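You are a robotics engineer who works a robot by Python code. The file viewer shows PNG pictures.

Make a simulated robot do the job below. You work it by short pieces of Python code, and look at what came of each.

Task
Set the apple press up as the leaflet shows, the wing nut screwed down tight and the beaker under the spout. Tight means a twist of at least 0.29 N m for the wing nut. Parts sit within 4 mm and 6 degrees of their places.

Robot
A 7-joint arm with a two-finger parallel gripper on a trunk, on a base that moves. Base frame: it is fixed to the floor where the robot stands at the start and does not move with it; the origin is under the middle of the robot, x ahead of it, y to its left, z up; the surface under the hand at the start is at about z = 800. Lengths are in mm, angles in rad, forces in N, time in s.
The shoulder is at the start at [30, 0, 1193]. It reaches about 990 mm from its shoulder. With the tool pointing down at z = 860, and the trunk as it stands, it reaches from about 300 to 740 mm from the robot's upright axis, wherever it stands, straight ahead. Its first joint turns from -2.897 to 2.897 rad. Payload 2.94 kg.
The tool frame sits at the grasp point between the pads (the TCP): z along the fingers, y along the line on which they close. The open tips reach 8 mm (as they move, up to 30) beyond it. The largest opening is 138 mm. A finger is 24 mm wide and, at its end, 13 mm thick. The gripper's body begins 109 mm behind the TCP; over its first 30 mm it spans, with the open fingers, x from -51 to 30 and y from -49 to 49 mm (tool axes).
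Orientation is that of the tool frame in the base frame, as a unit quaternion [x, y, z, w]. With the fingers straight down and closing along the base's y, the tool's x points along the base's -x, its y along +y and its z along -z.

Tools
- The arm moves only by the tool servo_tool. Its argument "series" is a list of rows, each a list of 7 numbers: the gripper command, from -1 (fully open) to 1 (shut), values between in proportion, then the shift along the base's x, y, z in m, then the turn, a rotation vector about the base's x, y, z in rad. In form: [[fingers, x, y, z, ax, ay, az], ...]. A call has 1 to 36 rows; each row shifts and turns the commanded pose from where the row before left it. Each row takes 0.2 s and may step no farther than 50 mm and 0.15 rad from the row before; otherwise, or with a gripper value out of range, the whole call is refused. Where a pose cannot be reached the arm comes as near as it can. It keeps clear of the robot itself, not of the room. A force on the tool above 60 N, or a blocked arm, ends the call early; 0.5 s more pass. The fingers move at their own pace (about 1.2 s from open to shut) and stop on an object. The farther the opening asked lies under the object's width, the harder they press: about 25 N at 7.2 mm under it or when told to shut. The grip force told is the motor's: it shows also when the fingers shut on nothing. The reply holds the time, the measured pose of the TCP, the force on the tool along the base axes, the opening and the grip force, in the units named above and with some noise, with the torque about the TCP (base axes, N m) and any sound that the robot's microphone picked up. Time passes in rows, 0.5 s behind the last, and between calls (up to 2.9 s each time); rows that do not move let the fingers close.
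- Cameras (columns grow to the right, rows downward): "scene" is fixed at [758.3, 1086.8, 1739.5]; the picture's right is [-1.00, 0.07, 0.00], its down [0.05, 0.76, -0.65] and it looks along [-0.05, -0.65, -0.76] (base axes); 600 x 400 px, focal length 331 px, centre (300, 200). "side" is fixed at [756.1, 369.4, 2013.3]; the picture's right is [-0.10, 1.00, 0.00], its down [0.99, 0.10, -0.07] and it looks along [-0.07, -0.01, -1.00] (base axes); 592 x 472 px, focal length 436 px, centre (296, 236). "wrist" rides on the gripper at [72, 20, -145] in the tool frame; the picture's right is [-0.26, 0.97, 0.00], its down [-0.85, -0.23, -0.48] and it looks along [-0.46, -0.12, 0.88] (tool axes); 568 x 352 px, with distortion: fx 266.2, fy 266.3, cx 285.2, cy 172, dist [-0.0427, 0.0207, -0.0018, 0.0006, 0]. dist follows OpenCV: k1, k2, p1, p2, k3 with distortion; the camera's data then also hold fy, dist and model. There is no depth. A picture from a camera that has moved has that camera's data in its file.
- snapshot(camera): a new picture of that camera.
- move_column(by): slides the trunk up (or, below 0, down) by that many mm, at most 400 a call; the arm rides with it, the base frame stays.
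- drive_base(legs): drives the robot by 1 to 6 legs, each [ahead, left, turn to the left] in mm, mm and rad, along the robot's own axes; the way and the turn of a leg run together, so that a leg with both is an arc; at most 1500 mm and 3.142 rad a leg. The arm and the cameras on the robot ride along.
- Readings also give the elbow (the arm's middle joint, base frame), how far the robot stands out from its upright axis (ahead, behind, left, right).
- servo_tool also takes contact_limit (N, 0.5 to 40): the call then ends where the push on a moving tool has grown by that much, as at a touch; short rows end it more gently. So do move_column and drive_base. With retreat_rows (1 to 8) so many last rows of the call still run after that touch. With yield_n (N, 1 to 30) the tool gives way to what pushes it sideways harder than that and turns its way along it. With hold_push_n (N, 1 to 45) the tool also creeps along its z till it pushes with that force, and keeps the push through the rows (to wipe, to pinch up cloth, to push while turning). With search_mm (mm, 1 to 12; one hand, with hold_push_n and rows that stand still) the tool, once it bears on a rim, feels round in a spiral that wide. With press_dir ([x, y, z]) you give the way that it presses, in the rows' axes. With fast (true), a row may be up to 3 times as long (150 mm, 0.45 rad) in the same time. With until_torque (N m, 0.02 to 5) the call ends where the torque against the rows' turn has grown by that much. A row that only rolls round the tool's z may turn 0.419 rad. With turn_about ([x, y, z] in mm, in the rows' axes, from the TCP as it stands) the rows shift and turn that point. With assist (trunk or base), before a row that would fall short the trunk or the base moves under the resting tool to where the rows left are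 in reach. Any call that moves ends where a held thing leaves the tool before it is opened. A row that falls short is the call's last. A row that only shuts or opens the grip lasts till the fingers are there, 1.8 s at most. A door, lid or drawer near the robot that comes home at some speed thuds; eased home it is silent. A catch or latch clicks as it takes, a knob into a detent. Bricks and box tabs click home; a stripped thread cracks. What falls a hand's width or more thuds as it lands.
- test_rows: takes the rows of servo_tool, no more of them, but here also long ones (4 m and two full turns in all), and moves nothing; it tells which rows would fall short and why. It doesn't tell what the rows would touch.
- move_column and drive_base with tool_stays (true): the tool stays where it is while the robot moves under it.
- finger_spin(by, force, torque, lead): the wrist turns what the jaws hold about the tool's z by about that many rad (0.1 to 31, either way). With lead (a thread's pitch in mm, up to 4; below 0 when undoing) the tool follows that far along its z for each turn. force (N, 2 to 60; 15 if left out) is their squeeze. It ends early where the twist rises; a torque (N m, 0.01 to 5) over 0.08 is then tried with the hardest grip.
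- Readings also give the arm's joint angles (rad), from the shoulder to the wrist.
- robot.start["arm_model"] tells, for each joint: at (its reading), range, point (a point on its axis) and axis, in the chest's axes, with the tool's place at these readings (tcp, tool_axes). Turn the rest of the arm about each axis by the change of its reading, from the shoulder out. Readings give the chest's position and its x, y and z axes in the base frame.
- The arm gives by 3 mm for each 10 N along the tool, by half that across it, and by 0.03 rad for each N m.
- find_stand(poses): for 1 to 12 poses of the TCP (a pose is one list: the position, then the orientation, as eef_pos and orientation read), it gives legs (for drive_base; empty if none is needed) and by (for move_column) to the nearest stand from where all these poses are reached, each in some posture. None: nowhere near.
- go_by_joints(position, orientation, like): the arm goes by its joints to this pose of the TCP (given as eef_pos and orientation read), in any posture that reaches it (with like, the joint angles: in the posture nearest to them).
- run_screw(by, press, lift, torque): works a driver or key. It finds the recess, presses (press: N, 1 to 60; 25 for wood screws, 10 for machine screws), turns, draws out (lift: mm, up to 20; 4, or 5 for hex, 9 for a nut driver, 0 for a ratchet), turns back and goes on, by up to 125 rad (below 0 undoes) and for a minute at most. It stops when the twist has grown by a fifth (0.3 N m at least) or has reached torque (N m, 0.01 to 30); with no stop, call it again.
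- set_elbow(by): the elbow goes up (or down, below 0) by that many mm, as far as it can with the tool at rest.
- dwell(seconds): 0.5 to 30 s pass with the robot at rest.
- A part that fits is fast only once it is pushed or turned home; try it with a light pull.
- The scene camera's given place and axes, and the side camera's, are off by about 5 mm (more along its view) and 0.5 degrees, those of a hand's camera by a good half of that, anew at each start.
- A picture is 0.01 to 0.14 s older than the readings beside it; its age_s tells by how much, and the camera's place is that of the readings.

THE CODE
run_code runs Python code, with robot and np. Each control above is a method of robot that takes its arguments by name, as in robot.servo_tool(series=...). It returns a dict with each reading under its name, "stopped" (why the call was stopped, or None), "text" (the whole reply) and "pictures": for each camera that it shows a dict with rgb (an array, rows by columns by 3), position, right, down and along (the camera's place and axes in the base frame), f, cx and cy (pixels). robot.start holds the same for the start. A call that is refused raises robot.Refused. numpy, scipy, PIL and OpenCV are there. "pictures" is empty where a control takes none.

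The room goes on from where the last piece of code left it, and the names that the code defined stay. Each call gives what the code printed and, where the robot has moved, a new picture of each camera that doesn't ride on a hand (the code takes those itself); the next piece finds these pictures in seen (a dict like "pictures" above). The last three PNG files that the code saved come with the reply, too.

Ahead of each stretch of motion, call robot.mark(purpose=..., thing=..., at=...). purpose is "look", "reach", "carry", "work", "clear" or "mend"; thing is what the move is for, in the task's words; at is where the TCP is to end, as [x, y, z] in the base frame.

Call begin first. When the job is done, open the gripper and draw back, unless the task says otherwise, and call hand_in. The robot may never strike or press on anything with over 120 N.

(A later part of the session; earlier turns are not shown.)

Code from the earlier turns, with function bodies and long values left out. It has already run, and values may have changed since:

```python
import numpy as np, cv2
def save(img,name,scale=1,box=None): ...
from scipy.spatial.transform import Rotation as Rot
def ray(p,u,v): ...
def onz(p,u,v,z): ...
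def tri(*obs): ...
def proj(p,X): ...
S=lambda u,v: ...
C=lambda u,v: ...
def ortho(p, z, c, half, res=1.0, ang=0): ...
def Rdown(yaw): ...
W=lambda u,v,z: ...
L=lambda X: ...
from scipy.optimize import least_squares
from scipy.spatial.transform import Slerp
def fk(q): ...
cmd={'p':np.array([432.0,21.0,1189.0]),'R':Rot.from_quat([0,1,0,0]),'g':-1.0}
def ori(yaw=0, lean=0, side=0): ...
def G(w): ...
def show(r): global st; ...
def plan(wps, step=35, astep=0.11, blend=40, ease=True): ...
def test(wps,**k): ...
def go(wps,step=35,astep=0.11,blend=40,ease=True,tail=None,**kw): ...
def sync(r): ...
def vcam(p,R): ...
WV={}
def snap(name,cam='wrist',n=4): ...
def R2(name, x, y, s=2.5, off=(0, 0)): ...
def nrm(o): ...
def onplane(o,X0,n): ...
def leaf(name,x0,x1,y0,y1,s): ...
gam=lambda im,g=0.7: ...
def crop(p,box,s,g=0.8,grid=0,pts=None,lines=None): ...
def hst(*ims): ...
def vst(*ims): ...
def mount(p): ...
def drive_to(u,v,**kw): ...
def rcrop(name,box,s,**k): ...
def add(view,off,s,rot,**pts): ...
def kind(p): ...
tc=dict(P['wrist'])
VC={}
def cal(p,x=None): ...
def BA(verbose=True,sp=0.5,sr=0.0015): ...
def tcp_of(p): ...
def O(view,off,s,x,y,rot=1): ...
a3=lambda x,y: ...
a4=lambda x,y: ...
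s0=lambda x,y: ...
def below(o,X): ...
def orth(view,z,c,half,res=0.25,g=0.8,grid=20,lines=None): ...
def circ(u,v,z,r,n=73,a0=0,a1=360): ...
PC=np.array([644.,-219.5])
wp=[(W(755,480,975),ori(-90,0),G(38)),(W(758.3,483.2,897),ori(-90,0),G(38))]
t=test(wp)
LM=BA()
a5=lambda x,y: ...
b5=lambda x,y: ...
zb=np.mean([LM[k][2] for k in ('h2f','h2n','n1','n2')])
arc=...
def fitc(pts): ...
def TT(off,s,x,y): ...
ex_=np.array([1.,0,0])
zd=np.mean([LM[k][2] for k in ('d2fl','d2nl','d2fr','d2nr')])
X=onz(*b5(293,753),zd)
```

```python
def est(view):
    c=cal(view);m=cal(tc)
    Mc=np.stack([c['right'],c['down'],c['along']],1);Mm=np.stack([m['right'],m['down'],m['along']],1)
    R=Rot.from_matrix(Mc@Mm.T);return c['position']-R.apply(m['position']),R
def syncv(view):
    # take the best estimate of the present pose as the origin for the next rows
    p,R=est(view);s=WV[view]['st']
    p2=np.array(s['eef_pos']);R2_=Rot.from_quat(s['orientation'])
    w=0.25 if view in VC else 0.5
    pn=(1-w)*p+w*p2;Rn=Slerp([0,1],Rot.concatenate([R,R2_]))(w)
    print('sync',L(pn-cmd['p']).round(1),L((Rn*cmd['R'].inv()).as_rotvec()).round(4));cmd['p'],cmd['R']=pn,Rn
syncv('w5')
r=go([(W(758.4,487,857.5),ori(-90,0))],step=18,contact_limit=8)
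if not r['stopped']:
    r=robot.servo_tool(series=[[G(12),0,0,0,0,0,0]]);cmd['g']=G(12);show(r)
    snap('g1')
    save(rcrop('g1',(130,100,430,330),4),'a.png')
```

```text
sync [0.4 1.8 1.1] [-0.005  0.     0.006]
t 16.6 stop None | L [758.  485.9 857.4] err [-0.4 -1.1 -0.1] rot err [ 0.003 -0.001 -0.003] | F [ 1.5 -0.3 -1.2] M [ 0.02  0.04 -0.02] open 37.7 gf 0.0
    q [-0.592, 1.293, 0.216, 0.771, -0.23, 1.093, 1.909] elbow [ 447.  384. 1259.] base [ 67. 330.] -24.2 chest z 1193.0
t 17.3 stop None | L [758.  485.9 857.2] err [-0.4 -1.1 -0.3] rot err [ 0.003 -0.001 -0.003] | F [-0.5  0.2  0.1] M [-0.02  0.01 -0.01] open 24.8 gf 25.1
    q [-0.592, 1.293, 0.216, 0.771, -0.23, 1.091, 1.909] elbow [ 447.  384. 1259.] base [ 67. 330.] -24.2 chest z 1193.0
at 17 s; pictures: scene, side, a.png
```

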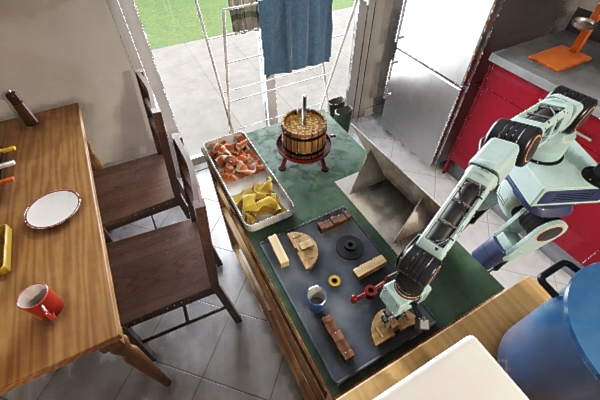

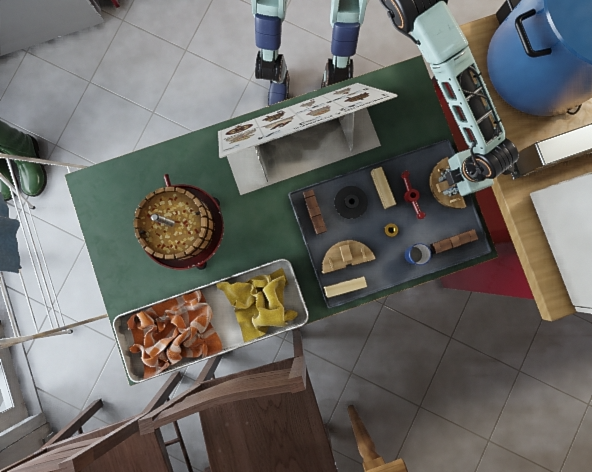

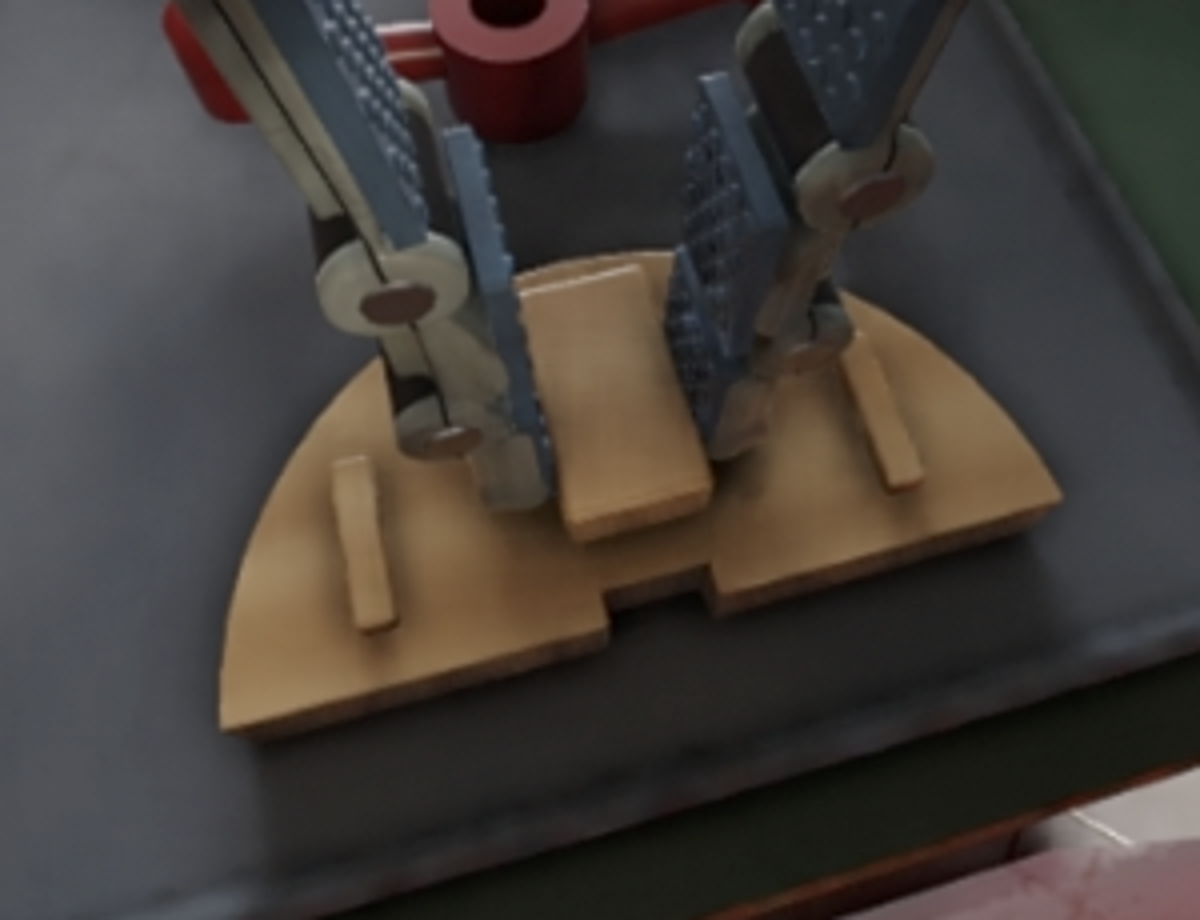

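```python
robot.mark(purpose='carry',thing='first half board',at=list(W(681,-219.5,1033)))
wp=[(W(756,483,930),ori(-88,0)),(W(735,380,1050),ori(-45,0)),(W(715,240,1085),ori(0,0))]
t=test(wp,blend=70)
if 'every row' in t['text']:
    r=go(wp,blend=70)
    snap('g2')
    if not r['stopped']:
        r=drive_to(74,90)
        snap('g3')
        save(rcrop('g3',(0,0,568,352),2.5),'a.png')
```

```text
18 every row is in reach
t 21.4 stop None | L [ 714.8  238.3 1082.5] err [-0.2 -1.7 -2.5] rot err [ 0.004  0.007 -0.008] | F [-0.   0.7 -0.9] M [-0.01 -0.03  0.03] open 24.8 gf 24.9
    q [-0.021, 0.838, 0.545, 1.084, -0.405, 1.326, 0.096] elbow [ 368.  222. 1412.] base [ 67. 330.] -24.2 chest z 1193.4
t 24.9 stop stopped in leg 1: the held thing left the tool; the commanded pose is now the measured one | L [ 720.8    6.5 1085.1] err [0. 0. 0.] rot err [0. 0. 0.] | F [0.2 0.7 0.2] M [-0.01 -0.02  0.  ] open 11.5 gf 0.1
    q [-0.021, 0.84, 0.545, 1.079, -0.407, 1.328, 0.087] elbow [ 375.   -9. 1413.] base [ 76. 102.] -24.7 chest z 1192.9
time: 24.9
eef_pos: [653.2, 304.8, 1085.1]
orientation: [-0.211, 0.977, 0.0, -0.004]
force: [-0.1, 0.7, 0.2]
moment: [0.0, -0.02, 0.0]
opening: 11.5
gripper_force: 0.1
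joint angles: [-0.021, 0.84, 0.545, 1.079, -0.407, 1.328, 0.087]
elbow: [345.0, 147.2, 1413.2]
trunk travel left (down, up): [-413.0, 40.0]
robot x, y, heading: [27.3, 124.0, -0.003]
stands out: [679.0, 283.0, 283.0, 283.0]
chest position: [30.1, 121.0, 1192.9]
chest axes: [[1.0, 0.0032, 0.0], [-0.0032, 1.0, 0.0], [0.0, 0.0, 1.0]]
heard: thud
stopped in leg 1: the held thing left the tool; the commanded pose is now the measured one
at 25 s; pictures: scene, side, a.png
```

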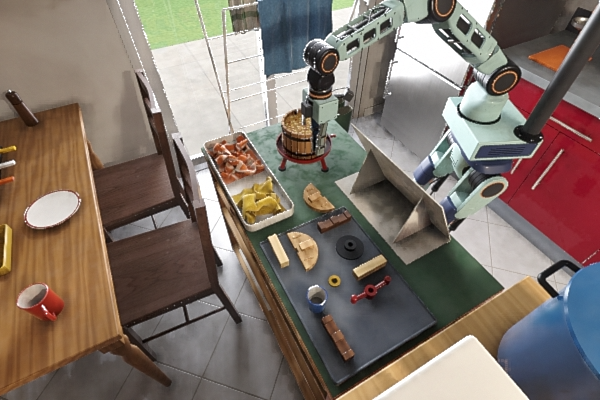

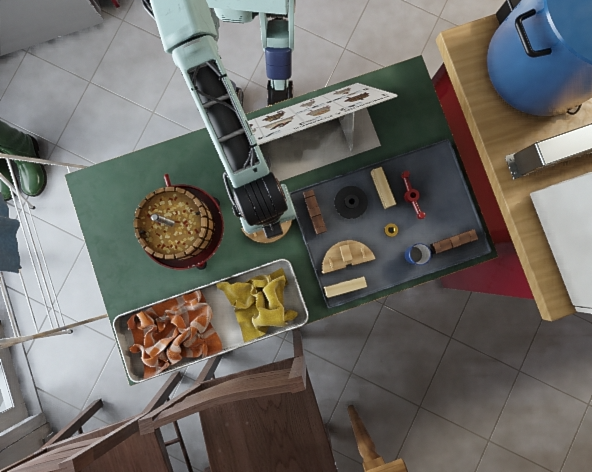

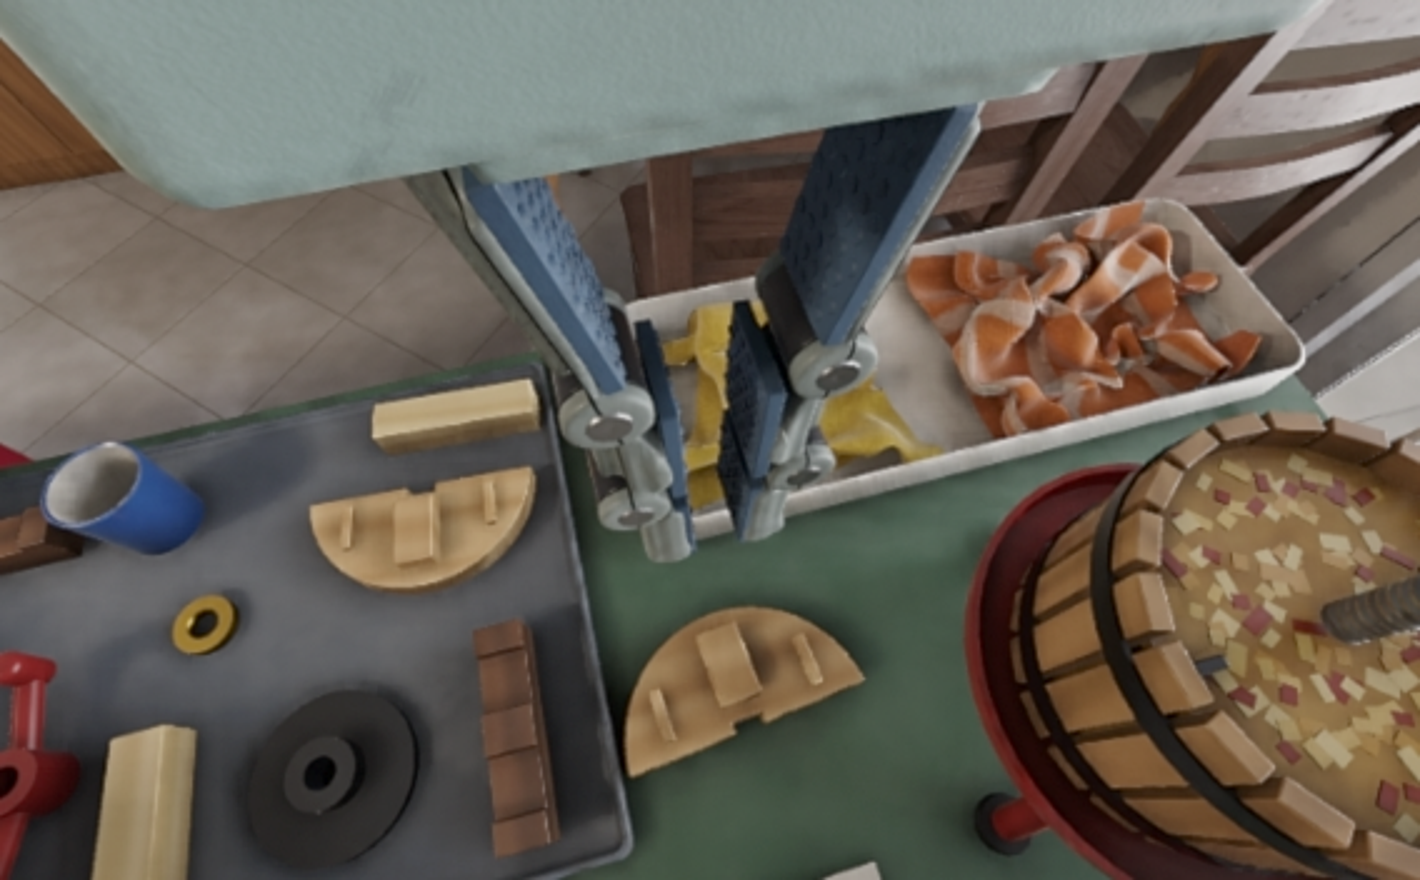

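```python
save(vst(rcrop('g1',(170,110,410,300),4),rcrop('g2',(170,110,410,300),4)),'a.png')
save(hst(rcrop('g1',(225,160,345,245),6),rcrop('g2',(225,160,345,245),6)),'b.png')
for k in ('g1','g2'): print(WV[k]['st']['text'])
```

```text
time: 17.3
eef_pos: [488.3, 756.5, 857.2]
orientation: [0.542, 0.84, 0.001, -0.001]
force: [-0.6, 0.0, 0.1]
mean force: [0.12, 0.24, 0.11]
moment: [-0.02, 0.0, -0.01]
opening: 24.8
gripper_force: 25.1
joint angles: [-0.592, 1.293, 0.216, 0.771, -0.23, 1.091, 1.909]
elbow: [247.9, 535.1, 1258.8]
joints allow a turn about the tool's z of: [1.222, -5.061]
trunk travel left (down, up): [-413.0, 41.0]
robot x, y, heading: [-75.7, 328.3, 0.006]
stands out: [618.0, 283.0, 520.0, 283.0]
chest position: [-72.7, 329.8, 1193.0]
chest axes: [[1.0, 0.0032, 0.0], [-0.0032, 1.0, 0.0], [0.0, 0.0, 1.0]]
time: 21.4
eef_pos: [551.6, 513.3, 1082.5]
orientation: [-0.208, 0.978, 0.001, -0.004]
force: [-0.3, 0.6, -0.9]
moment: [0.0, -0.03, 0.03]
opening: 24.8
gripper_force: 24.9
joint angles: [-0.021, 0.838, 0.545, 1.084, -0.405, 1.326, 0.096]
elbow: [243.3, 354.7, 1411.9]
joints allow a turn about the tool's z of: [3.316, -3.316]
trunk travel left (down, up): [-413.0, 41.0]
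robot x, y, heading: [-75.7, 328.3, 0.006]
stands out: [678.0, 283.0, 283.0, 283.0]
chest position: [-72.6, 330.0, 1193.4]
chest axes: [[1.0, 0.0033, -0.0001], [-0.0033, 1.0, -0.0002], [0.0001, 0.0002, 1.0]]
at 25 s; pictures: a.png, b.png
```

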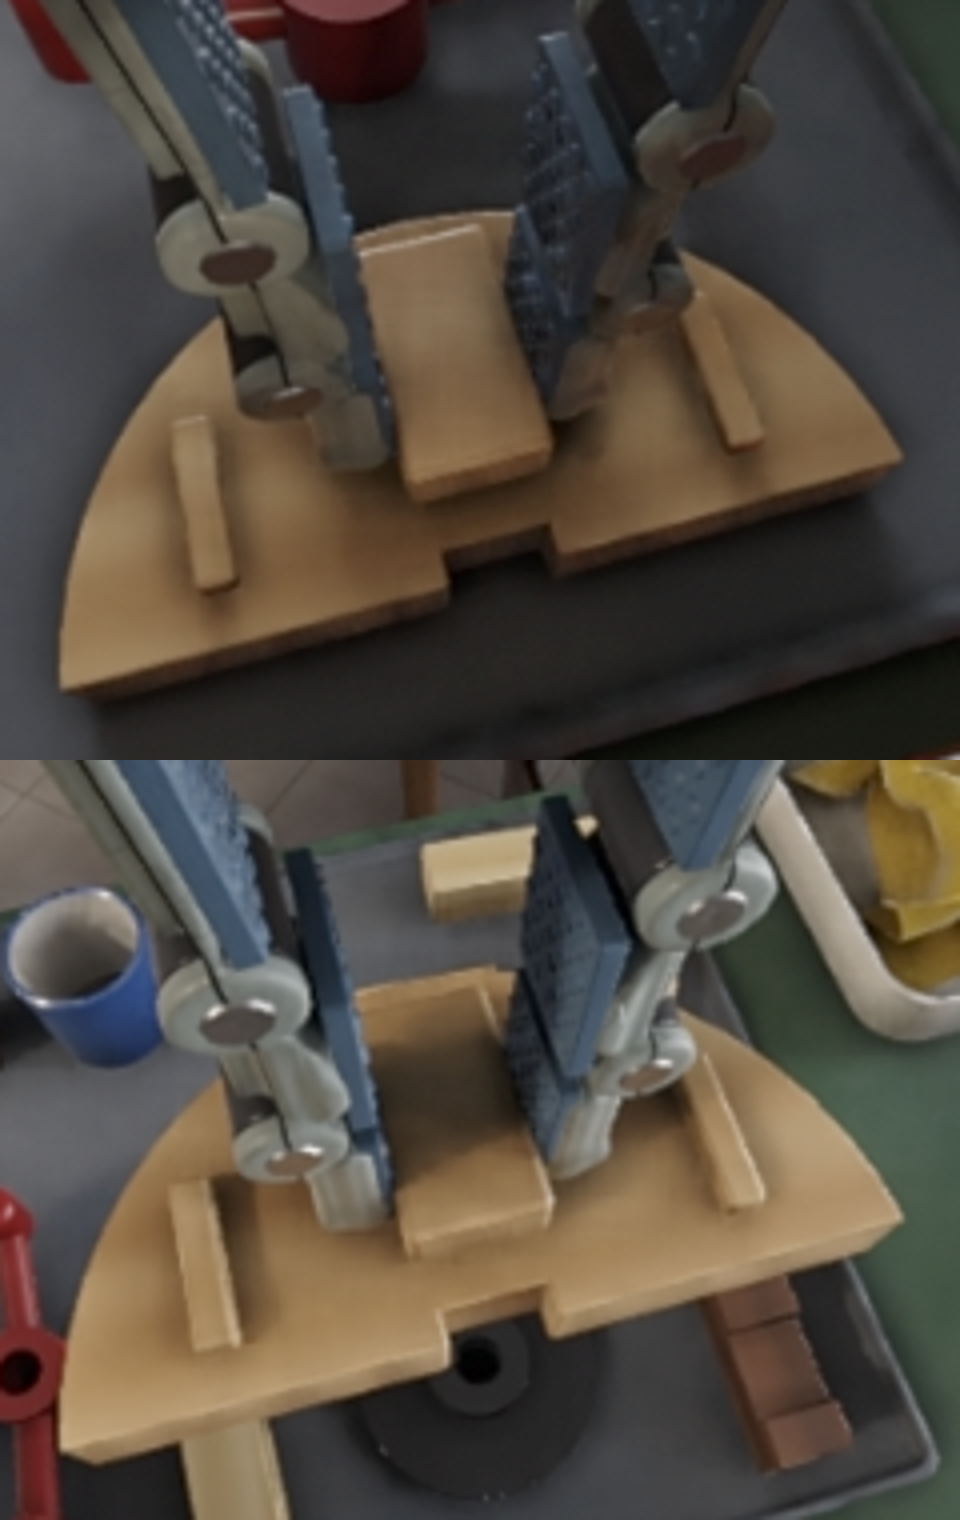

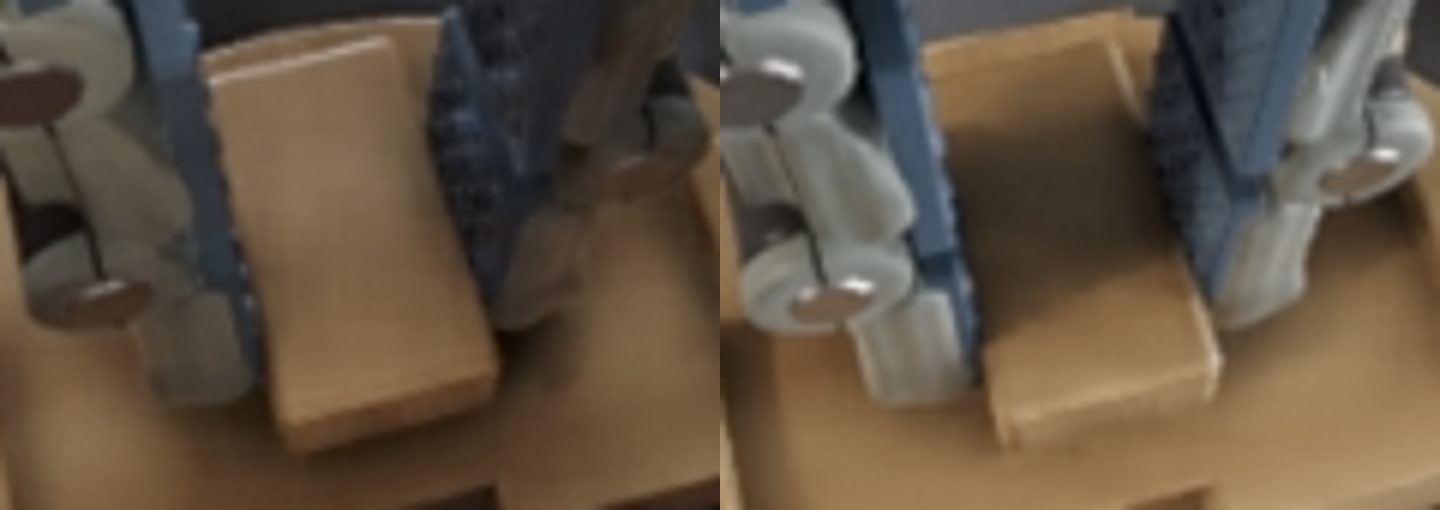

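```python
snap('scene1','scene',6)
save(rcrop('g3',(0,140,360,352),4),'a.png')
save(rcrop('g3',(378,150,568,352),6),'b.png')
save(hst(crop(WV['scene0'],(250,170,400,300),5),crop(WV['scene1'],(250,170,400,300),5)),'c.png')
print('tips',onplane(TT((170,110),4,390,456),ex_*11.7,ex_),onplane(TT((170,110),4,553,419),ex_*11.7,ex_))
```

```text
tips [11.7   13.786 28.186] [ 11.7   -15.552  30.629]
at 25 s; pictures: a.png, b.png, c.png
```

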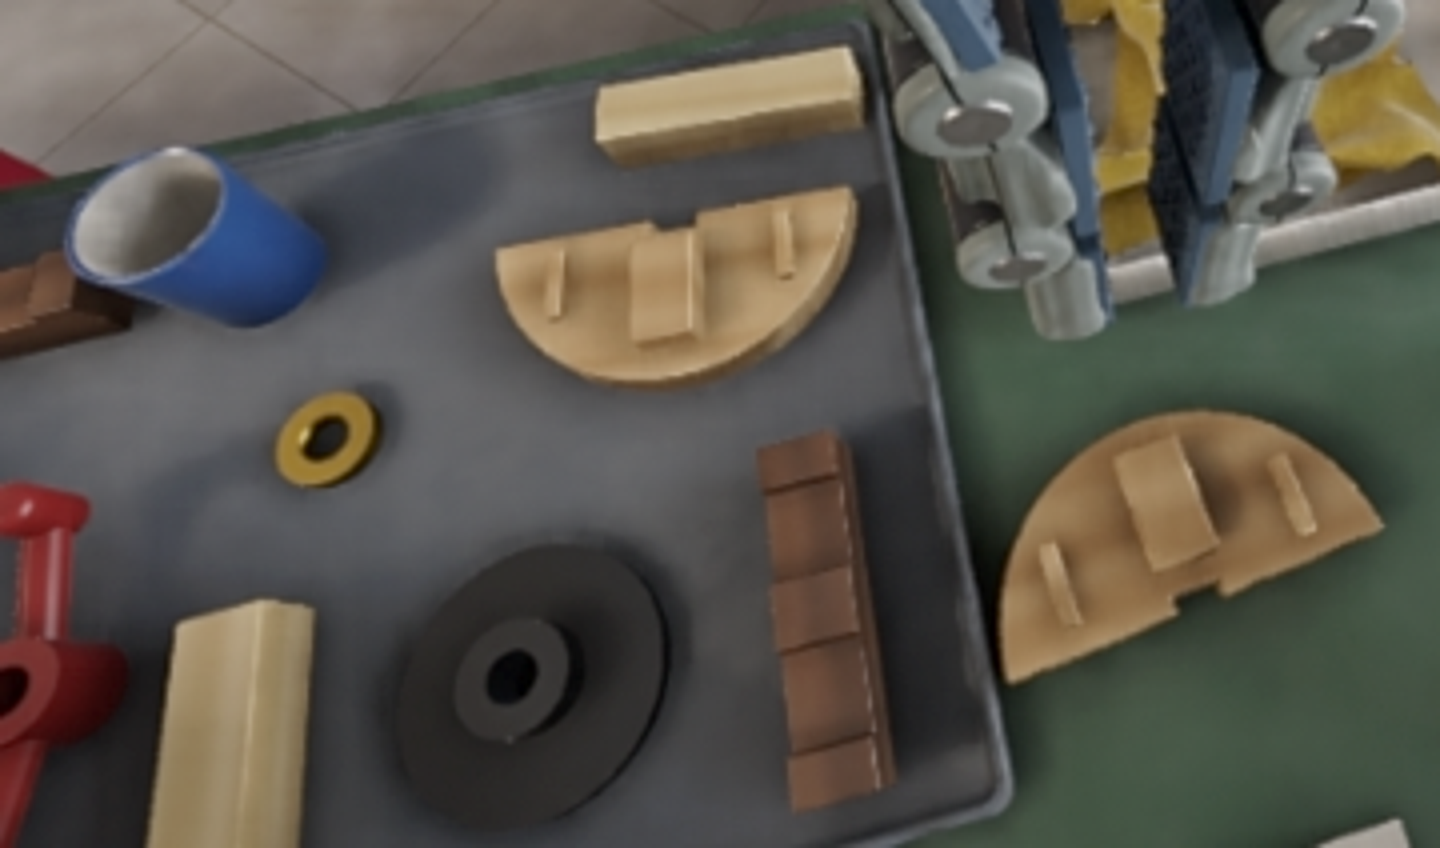

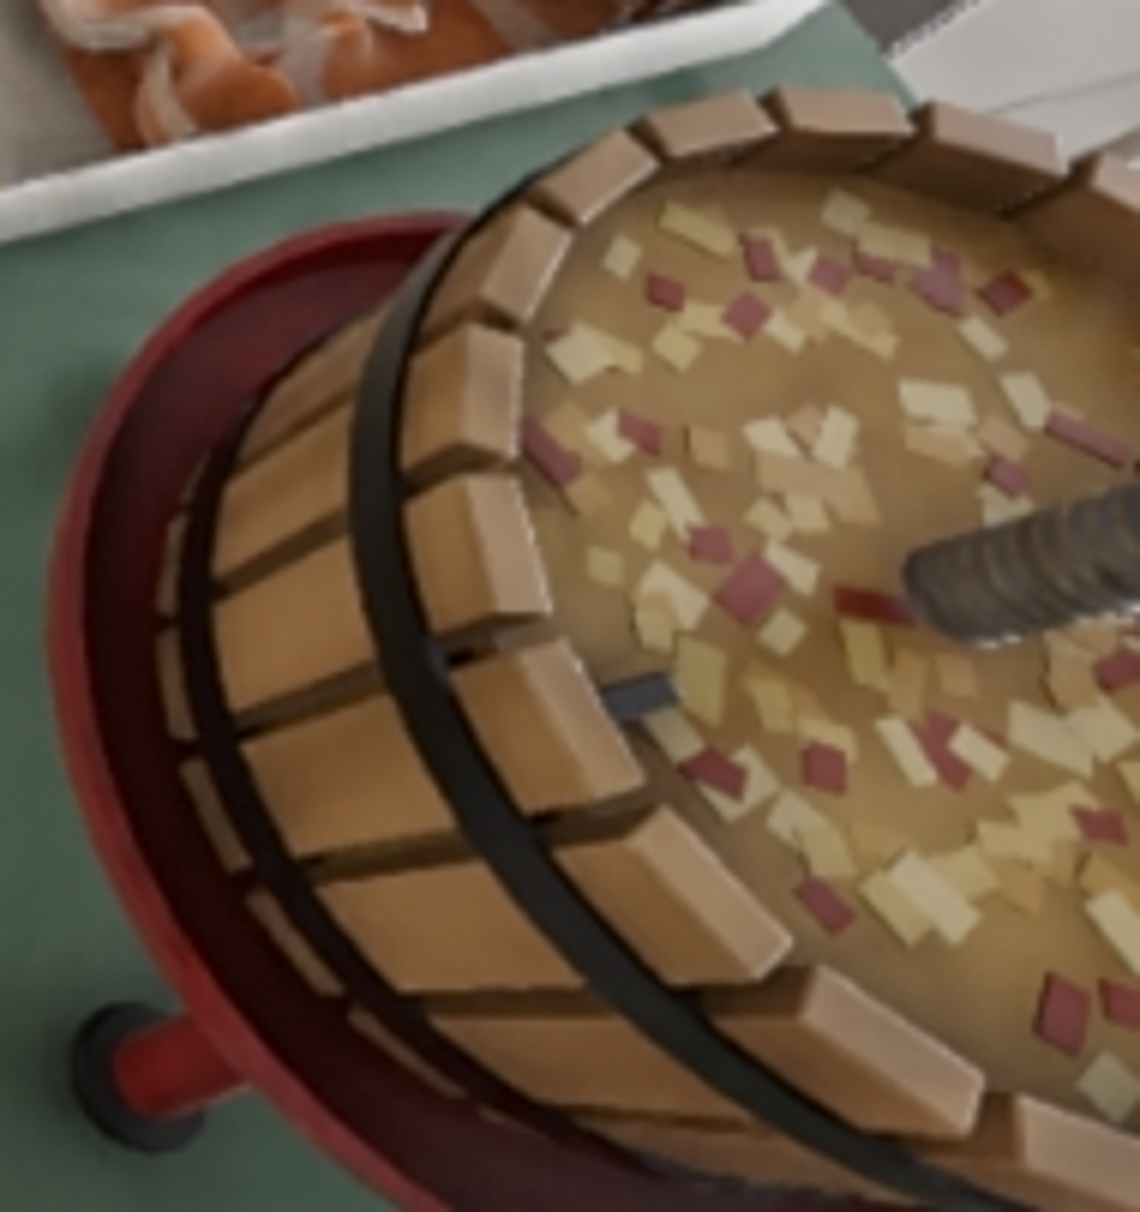

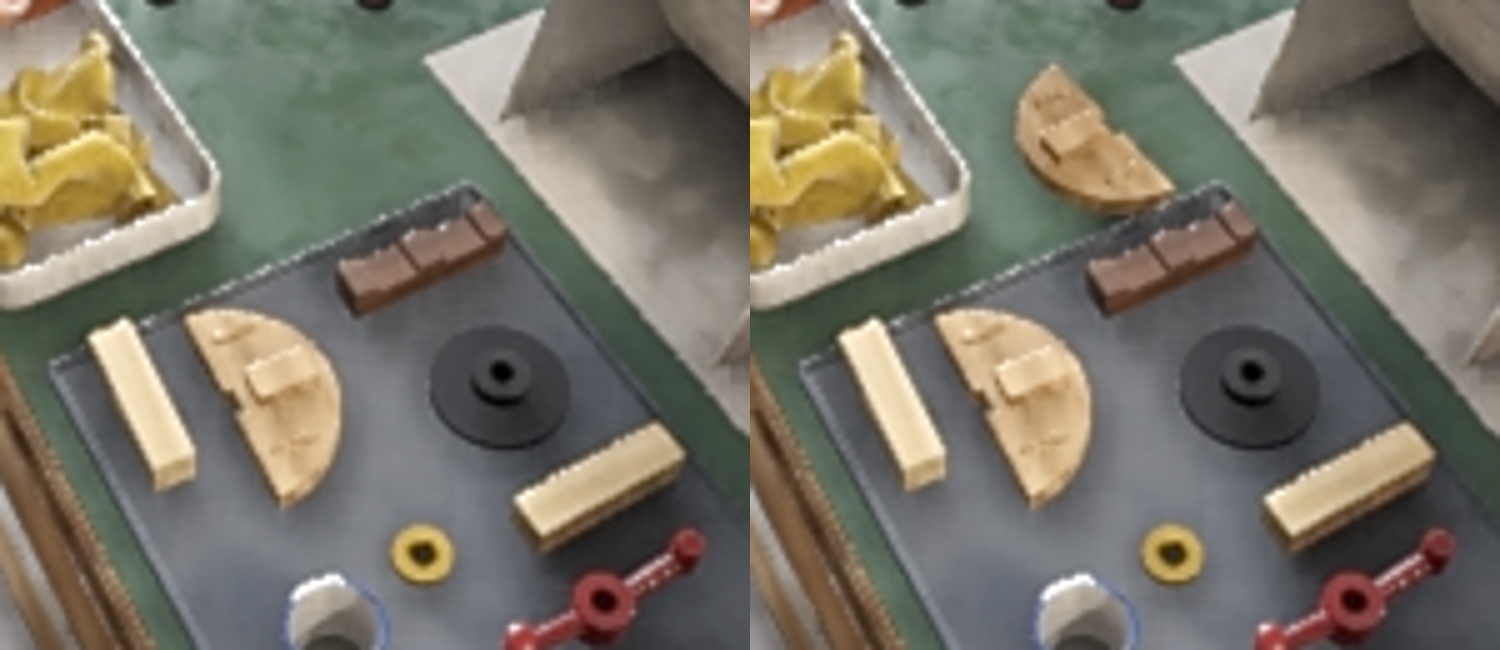

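```python
add('g3',(0,140),4,1,plate=(511,676),washer=(323,438),l2fl=(176,623),l2fr=(259,599),h1l=(496,249),h1r=(851,186),d1fl=(757,447),d1fr=(837,429),d1nl=(792,812),d1nr=(883,789),l1fl=(597,88),l1fr=(850,46),l1nl=(596,140),l1nr=(860,92),beaker=(145,215),fa=(1008,685),fb=(1385,526))
add('g3',(378,150),6,1,mB=(640,433),mC=(665,291),mD=(746,316),mE=(825,769),mG=(1006,292),mI=(1063,1013),mJ=(1101,825),mK=(825,905))
add('scene1',(250,170),5,0,fa=(1175-750,187),fb=(1054-750,63))
LM=BA()
for k,X in LM.items(): print(k,L(X).round(1),end='; ')
g3=lambda x,y:O('g3',(0,140),4,x,y)
for z in (820,823):
    a,b=L(onz(*g3(1008,685),z)),L(onz(*g3(1385,526),z));print('\n',a,b,np.linalg.norm(a-b),np.degrees(np.arctan2(-(a-b)[0],(a-b)[1])))
print([L(onz(*g3(*p),835)).round(1) for p in [(1114,457),(1177,433),(1220,544),(1153,571)]])
for nm,off,s,ps in [('w5 37.7',(0,0),2.5,[(535,451),(580,534),(903,368),(855,466)]),('g2 24.8',(170,110),4,[(237,1022-760),(293,1160-760),(712,916-760),(651,1075-760)]),('g3 11.5',(0,140),4,[(975,122),(1016,267),(1341,43),(1283,203)])]:
    q=[onplane(TT(off,s,*p),ex_*14,ex_).round(1) for p in ps];print(nm,q,'gap mid',q[0][1]-q[2][1],'gap distal',q[1][1]-q[3][1])
```

```text
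g3 0.18 [ 0.2 -0.5  0.6  0.   1.2 -0.1] []
scene0 0.19  []
scene1 0.09  []
side0 0.26  []
w0 0.13 [ 0.5  0.2 -0.3 -0.6  2.1 -0.8] []
w1 0.18 [ 0.1 -0.2  0.2  0.2 -0.6  0.2] []
w2 0.14 [-0.5 -0.5 -0.4  0.8 -2.1  2.1] []
w3 0.26 [-0.1  0.3 -0.7  0.7 -0.6 -0.3] []
w4 0.28 [ 0.2  0.3 -0.2 -0.9  1.  -0.9] []
w5 0.15 [0.4 0.1 0.3 0.2 0.6 0.1] []
pads [[0.2, -0.1], [-0.1, 0.4], [0.0, -0.3], [-0.0, 0.8], [-0.2, 0.0], [-0.2, -0.4], [-0.9, 0.3], [-0.2, 0.2]] [ 11.723   7.818 -24.495  70.255]
{'wrist': (array([-0.3,  0.6, -0.5]), array([-0. ,  0.8, -3.5])), 'side': (array([-1.1, -1.3,  3.9]), array([1.3, 2.6, 0.2])), 'scene': (array([ 2.6, -0.5,  6.4]), array([ 3.3, -5.8, -2.4]))} sd [0.32  0.368 0.494] [1.628 1.48  1.127]
plate [717.4 227.2 830.2]; nut [756.2 389.5 836.2]; l2fl [763.2 337.7 836. ]; l2fr [763.9 310.  836.3]; l2nl [654.  335.  835.7]; l2nr [654.7 307.4 835.4]; h2f [832.2 520.  825.5]; h2n [685.4 519.5 825.9]; h1l [885.4 235.9 826.6]; h1r [875.6  87.1 827.7]; d1fl [771.8 134.5 838. ]; d1fr [771.9 106.1 835.7]; d1nl [652.6 136.3 836.7]; d1nr [652.  107.7 836.3]; l1fl [948.2 188.2 836.3]; l1fr [942.   77.  834.9]; l1nl [921.3 189.4 836. ]; l1nr [912.7  77.  838.6]; d2fl [925.9 514.  837.1]; washer [825.6 306.3 817. ]; beaker [909.6 343.2 871.5]; d2fr [927.1 393.7 835.9]; mA [ 680.8 -168.9  987.3]; mB [ 679.7 -186.8  986.4]; mC [ 700.5 -206.3  986.5]; mD [ 693.2 -217.6  986.1]; mE [ 627.5 -182.3  986.2]; mF [ 646.  -205.3  986.4]; mG [ 685.4 -264.   986.1]; mH [ 582.9 -226.1  985.8]; mI [ 592.1 -192.9  985.9]; mJ [ 610.8 -215.9  986.1]; mK [ 611.9 -170.   986.2]; ltr [ 553.6  -56.7 1064.4]; lin [ 538.8  -47.8 1038. ]; stop [ 643.4 -220.9 1105. ]; lbr [404.  -57.6 808.4]; k1 [770.6 505.7 837.8]; k2 [769.7 462.3 838.4]; k3 [746.4 461.8 837.6]; k4 [746.7 504.8 839.6]; n1 [768.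  520.  825.6]; n2 [749.5 520.2 825.5]; d2nl [897.5 514.4 837. ]; d2nr [899.2 393.  836. ]; fa [672.1  64.  817.9]; fb [687.9 -82.8 819.2]; 
 [672.068  63.692 820.   ] [687.808 -82.586 820.   ] 147.12227120523653 6.141693332276495

 [671.911  63.416 823.   ] [687.537 -81.795 823.   ] 146.0486532879625 6.141693332276482
[array([735.4,   8.8, 835. ]), array([737.9, -16. , 835. ]), array([696.1, -19.8, 835. ]), array([693.6,   5.6, 835. ])]
w5 37.7 [array([ 14. ,  33.5, -48.3]), array([14. , 32.4, -9.6]), array([ 14. , -32.6, -48. ]), array([ 14. , -31.5,  -9.7])] gap mid 66.1 gap distal 63.9
g2 24.8 [array([ 14. ,  26.9, -49.4]), array([ 14. ,  26. , -10.7]), array([ 14., -26., -49.]), array([ 14. , -25.8,  -9.6])] gap mid 52.9 gap distal 51.8
g3 11.5 [array([ 14. ,  20.6, -50.7]), array([ 14. ,  20. , -11.5]), array([ 14. , -19.8, -49.9]), array([ 14. , -18.4, -11. ])] gap mid 40.400000000000006 gap distal 38.4
at 25 s; pictures: none, as the robot has not moved
```

```python
def grip(g):
    r=robot.servo_tool(series=[[g,0,0,0,0,0,0]]);cmd['g']=g;show(r)
    if 'heard' in r['text']: print(r['text'])
    return r
_go=go
def go(*a,**k):
    r=_go(*a,**k)
    for l in r['text'].split('\n'):
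        if l.startswith(('heard','mean')): print('   ',l)
    return r
syncv('g3')
robot.mark(purpose='mend',thing='fallen half board',at=list(W(711.5,-6.1,851.5)))
r=go([(W(711.5,-6.1,950),ori(6.1,0),G(38)),(W(711.5,-6.1,872),)])
snap('w6')
save(rcrop('w6',(170,140,410,310),5),'a.png')
```

```text
sync [ 0.5  0.  -0.2] [ 0.001 -0.001  0.002]
t 27.1 stop None | L [710.7  -6.2 871.3] err [-0.8 -0.1 -0.7] rot err [-0.006  0.001 -0.004] | F [0.  0.5 0.3] M [-0.03  0.01  0.  ] open 37.7 gf 0.0
    q [-0.009, 1.093, 0.469, 1.253, -0.536, 0.916, 0.059] elbow [ 417.  -33. 1331.] base [ 76. 102.] -24.7 chest z 1194.0
at 27 s; pictures: scene, side, a.png
```

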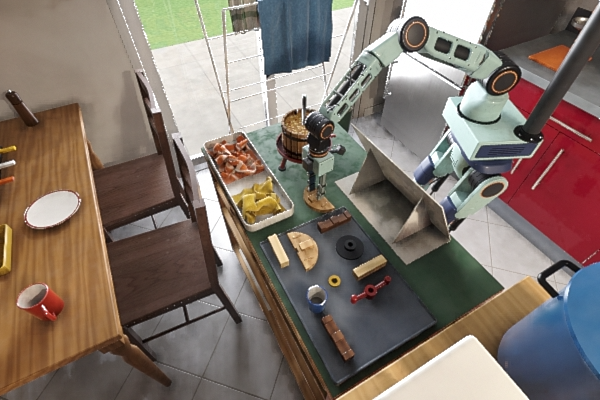

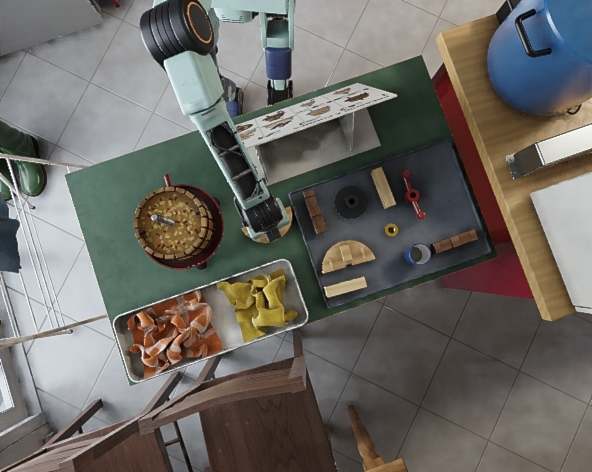

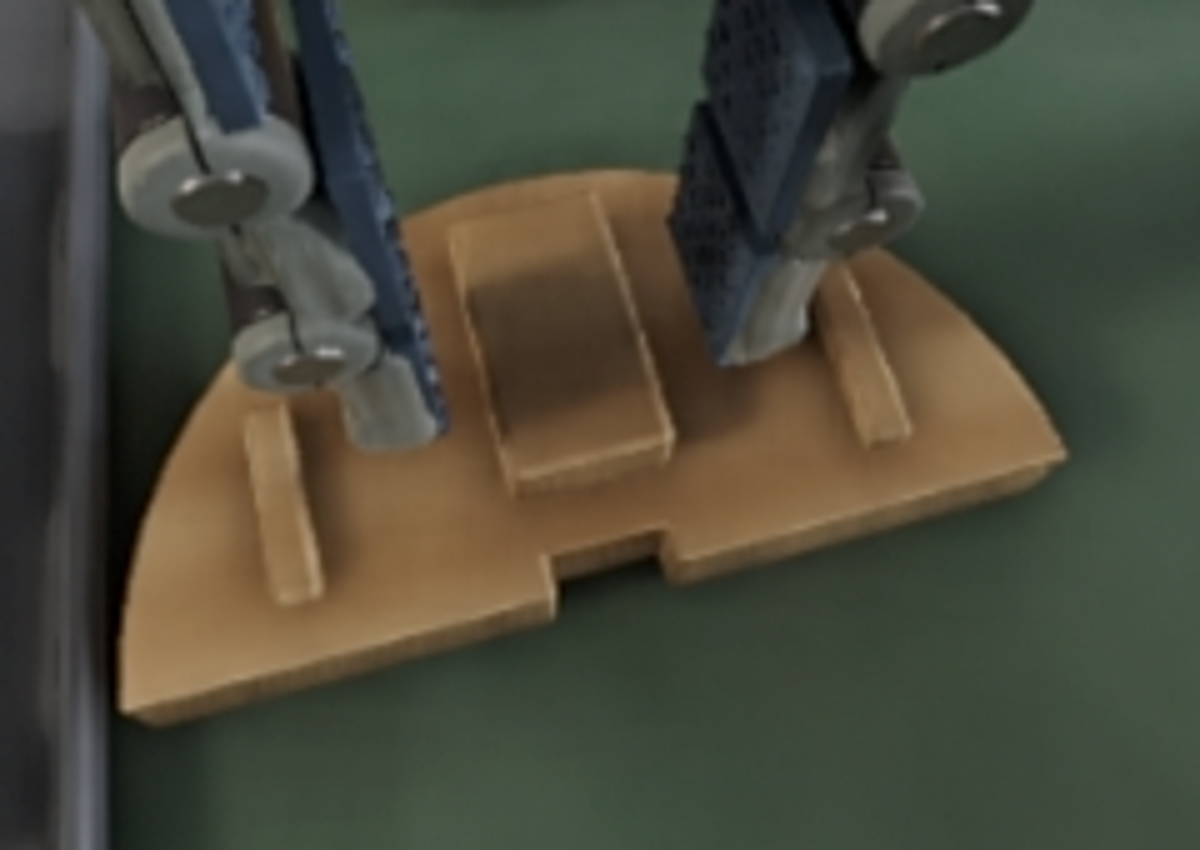

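```python
w6=lambda x,y:O('w6',(170,140),5,x,y)
for z in (819,821,823):
    a,b=L(onz(*w6(118,712),z)),L(onz(*w6(1069,456),z));print(a,b,np.linalg.norm(a-b),np.degrees(np.arctan2(-(a-b)[0],(a-b)[1])))
g1=lambda x,y:O('g1',(170,110),4,x,y)
a,b=L(onz(*g1(60,691),825.7)),L(onz(*g1(904,458),825.7));print('earlier',a,b,np.linalg.norm(a-b))
r=go([(W(711.5,-6.1,852),)],step=18,contact_limit=6)
if not r['stopped']:
    r=grip(1.0);snap('g4')
    robot.mark(purpose='carry',thing='first half board',at=list(W(679,-219.8,1033)))
    r=go([(W(711,-12,1000),ori(4,0)),(W(705,-70,1075),ori(1,0)),(W(703,-205,1075),ori(0,0)),(W(683,-219.8,1060),ori(0,0))],step=28,blend=45)
    snap('g5')
    save(rcrop('g5',(100,80,480,352),3.6),'a.png')
```

```text
[671.237  62.379 819.   ] [685.941 -83.486 819.   ] 146.60451496437983 5.7565598529258954
[670.889  61.808 821.   ] [685.446 -82.594 821.   ] 145.1338580784935 5.756559852925855
[670.542  61.237 823.   ] [684.952 -81.702 823.   ] 143.66320119260715 5.756559852925812
earlier [831.792 519.262 825.7  ] [685.474 519.394 825.7  ] 146.31836786149543
t 28.3 stop None | L [711.   -7.1 852. ] err [-0.5 -1.   0. ] rot err [-0.004  0.001 -0.004] | F [ 0.4  0.1 -0.2] M [ 0.02  0.01 -0.02] open 37.7 gf 0.2
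    q [-0.017, 1.127, 0.456, 1.243, -0.543, 0.89, 0.063] elbow [ 419.  -32. 1320.] base [ 76. 102.] -24.7 chest z 1194.0
t 29.0 stop None | L [710.8  -7.1 851.8] err [-0.7 -1.  -0.2] rot err [-0.004 -0.001  0.002] | F [ 0.6 -0.1  0.5] M [ 0.02  0.01 -0.01] open 25.3 gf 24.6
    q [-0.017, 1.127, 0.457, 1.243, -0.545, 0.89, 0.056] elbow [ 419.  -32. 1320.] base [ 76. 102.] -24.7 chest z 1194.0
t 32.8 stop None | L [ 682.5 -220.8 1060. ] err [-0.5 -1.   0. ] rot err [-0.003 -0.003 -0.005] | F [-0.1 -0.4 -1.1] M [ 0.01  0.03 -0.01] open 25.3 gf 25.1
    q [0.276, 0.955, 0.496, 0.913, -0.412, 1.349, -0.298] elbow [ 350. -103. 1377.] base [ 76. 102.] -24.7 chest z 1193.2
at 33 s; pictures: scene, side, a.png
```

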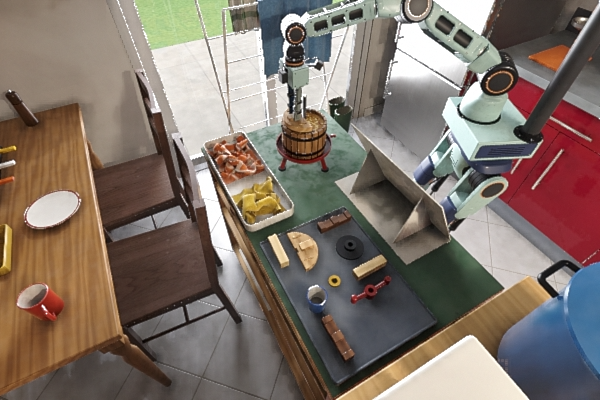

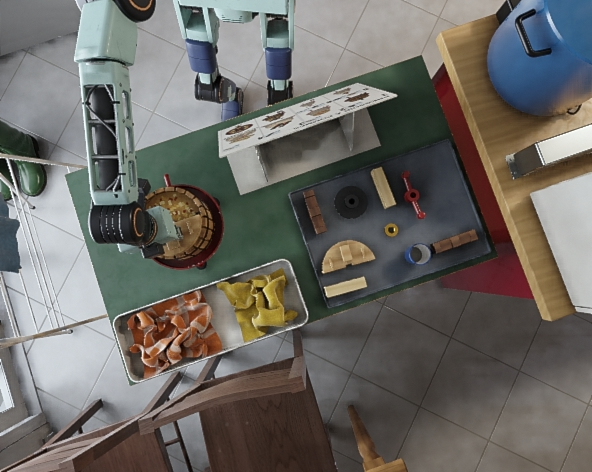

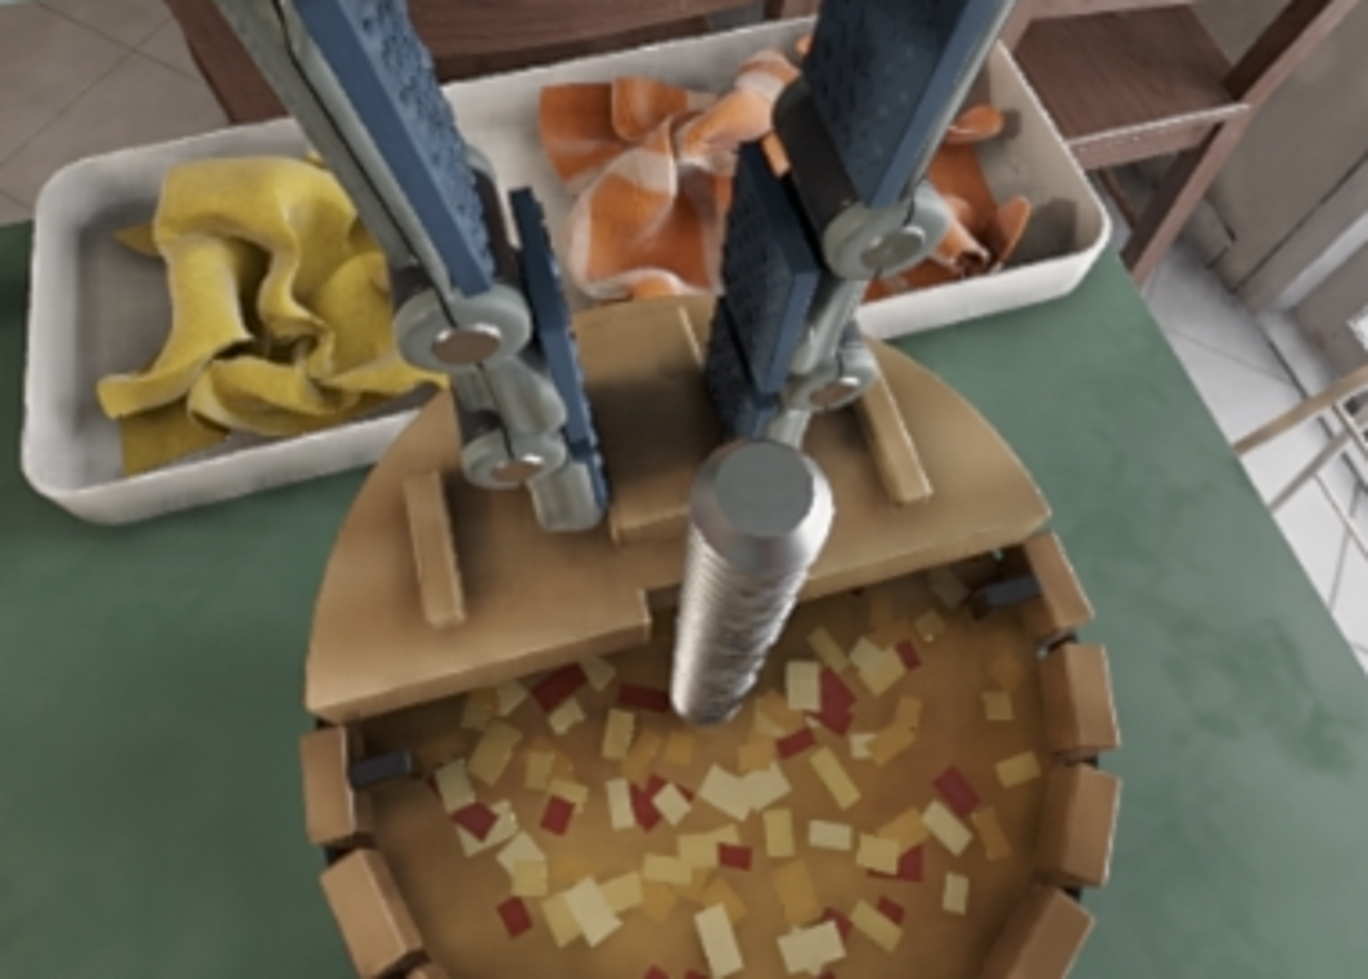

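```python
add('g5',(100,80),3.6,1,mE=(557,815),mJ=(735,856),mK=(514,917),stop=(764,489))
LM=BA(False)
g5=lambda x,y:O('g5',(100,80),3.6,x,y)
print('spindle top',L(LM['stop']),VC['g5'])
p,R=est('g5');print(L(p))
def board(a_,b_,z):
    a,b=L(onz(*a_,z)),L(onz(*b_,z));d=a-b;yaw=np.arctan2(-d[0],d[1]);print('edge mid',((a+b)/2).round(2),'len',np.linalg.norm(d).round(1),'yaw',np.degrees(yaw).round(2))
for z in (1027,1028.5): board(g5(306,710),g5(1053,515),z)
for z in (996,998): board(g5(352,773),g5(1036,585),z);board(g5(408,760),g5(986,596),z)
ls=[circ(*PC,1000,75.5),circ(*PC,1000,84),circ(*PC,1000,7)]
save(orth('g5',1000,PC,(100,100),.18,lines=ls,grid=10),'a.png')
save(rcrop(cal('g5'),(255,190,355,300),9,lines=[circ(*PC,z,7) for z in (985,1027,1099)]+[circ(*PC,1105,4.5)]),'b.png')
```

```text
{'wrist': (array([-0.1,  0.5, -0.5]), array([-0.2,  0.1, -3.4])), 'side': (array([-0.8,  0.5,  2.6]), array([2.5, 2. , 0.1])), 'scene': (array([2.2, 0.5, 5.2]), array([ 4.5, -6. , -2.6]))} sd [0.294 0.359 0.494] [1.556 1.326 1.034]
spindle top [ 644.499 -221.39  1106.852] [ 0.649 -0.253 -0.028  0.     0.001  0.   ]
[ 683.536 -220.154 1060.404]
edge mid [ 652.04 -219.45 1027.  ] len 145.1 yaw -0.68
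edge mid [ 651.7  -219.29 1028.5 ] len 143.9 yaw -0.68
edge mid [ 644.81 -221.24  996.  ] len 151.4 yaw -0.45
edge mid [ 644.94 -221.    996.  ] len 128.1 yaw 0.01
edge mid [ 644.49 -221.03  998.  ] len 149.9 yaw -0.45
edge mid [ 644.62 -220.8   998.  ] len 126.9 yaw 0.01
at 33 s; pictures: a.png, b.png
```

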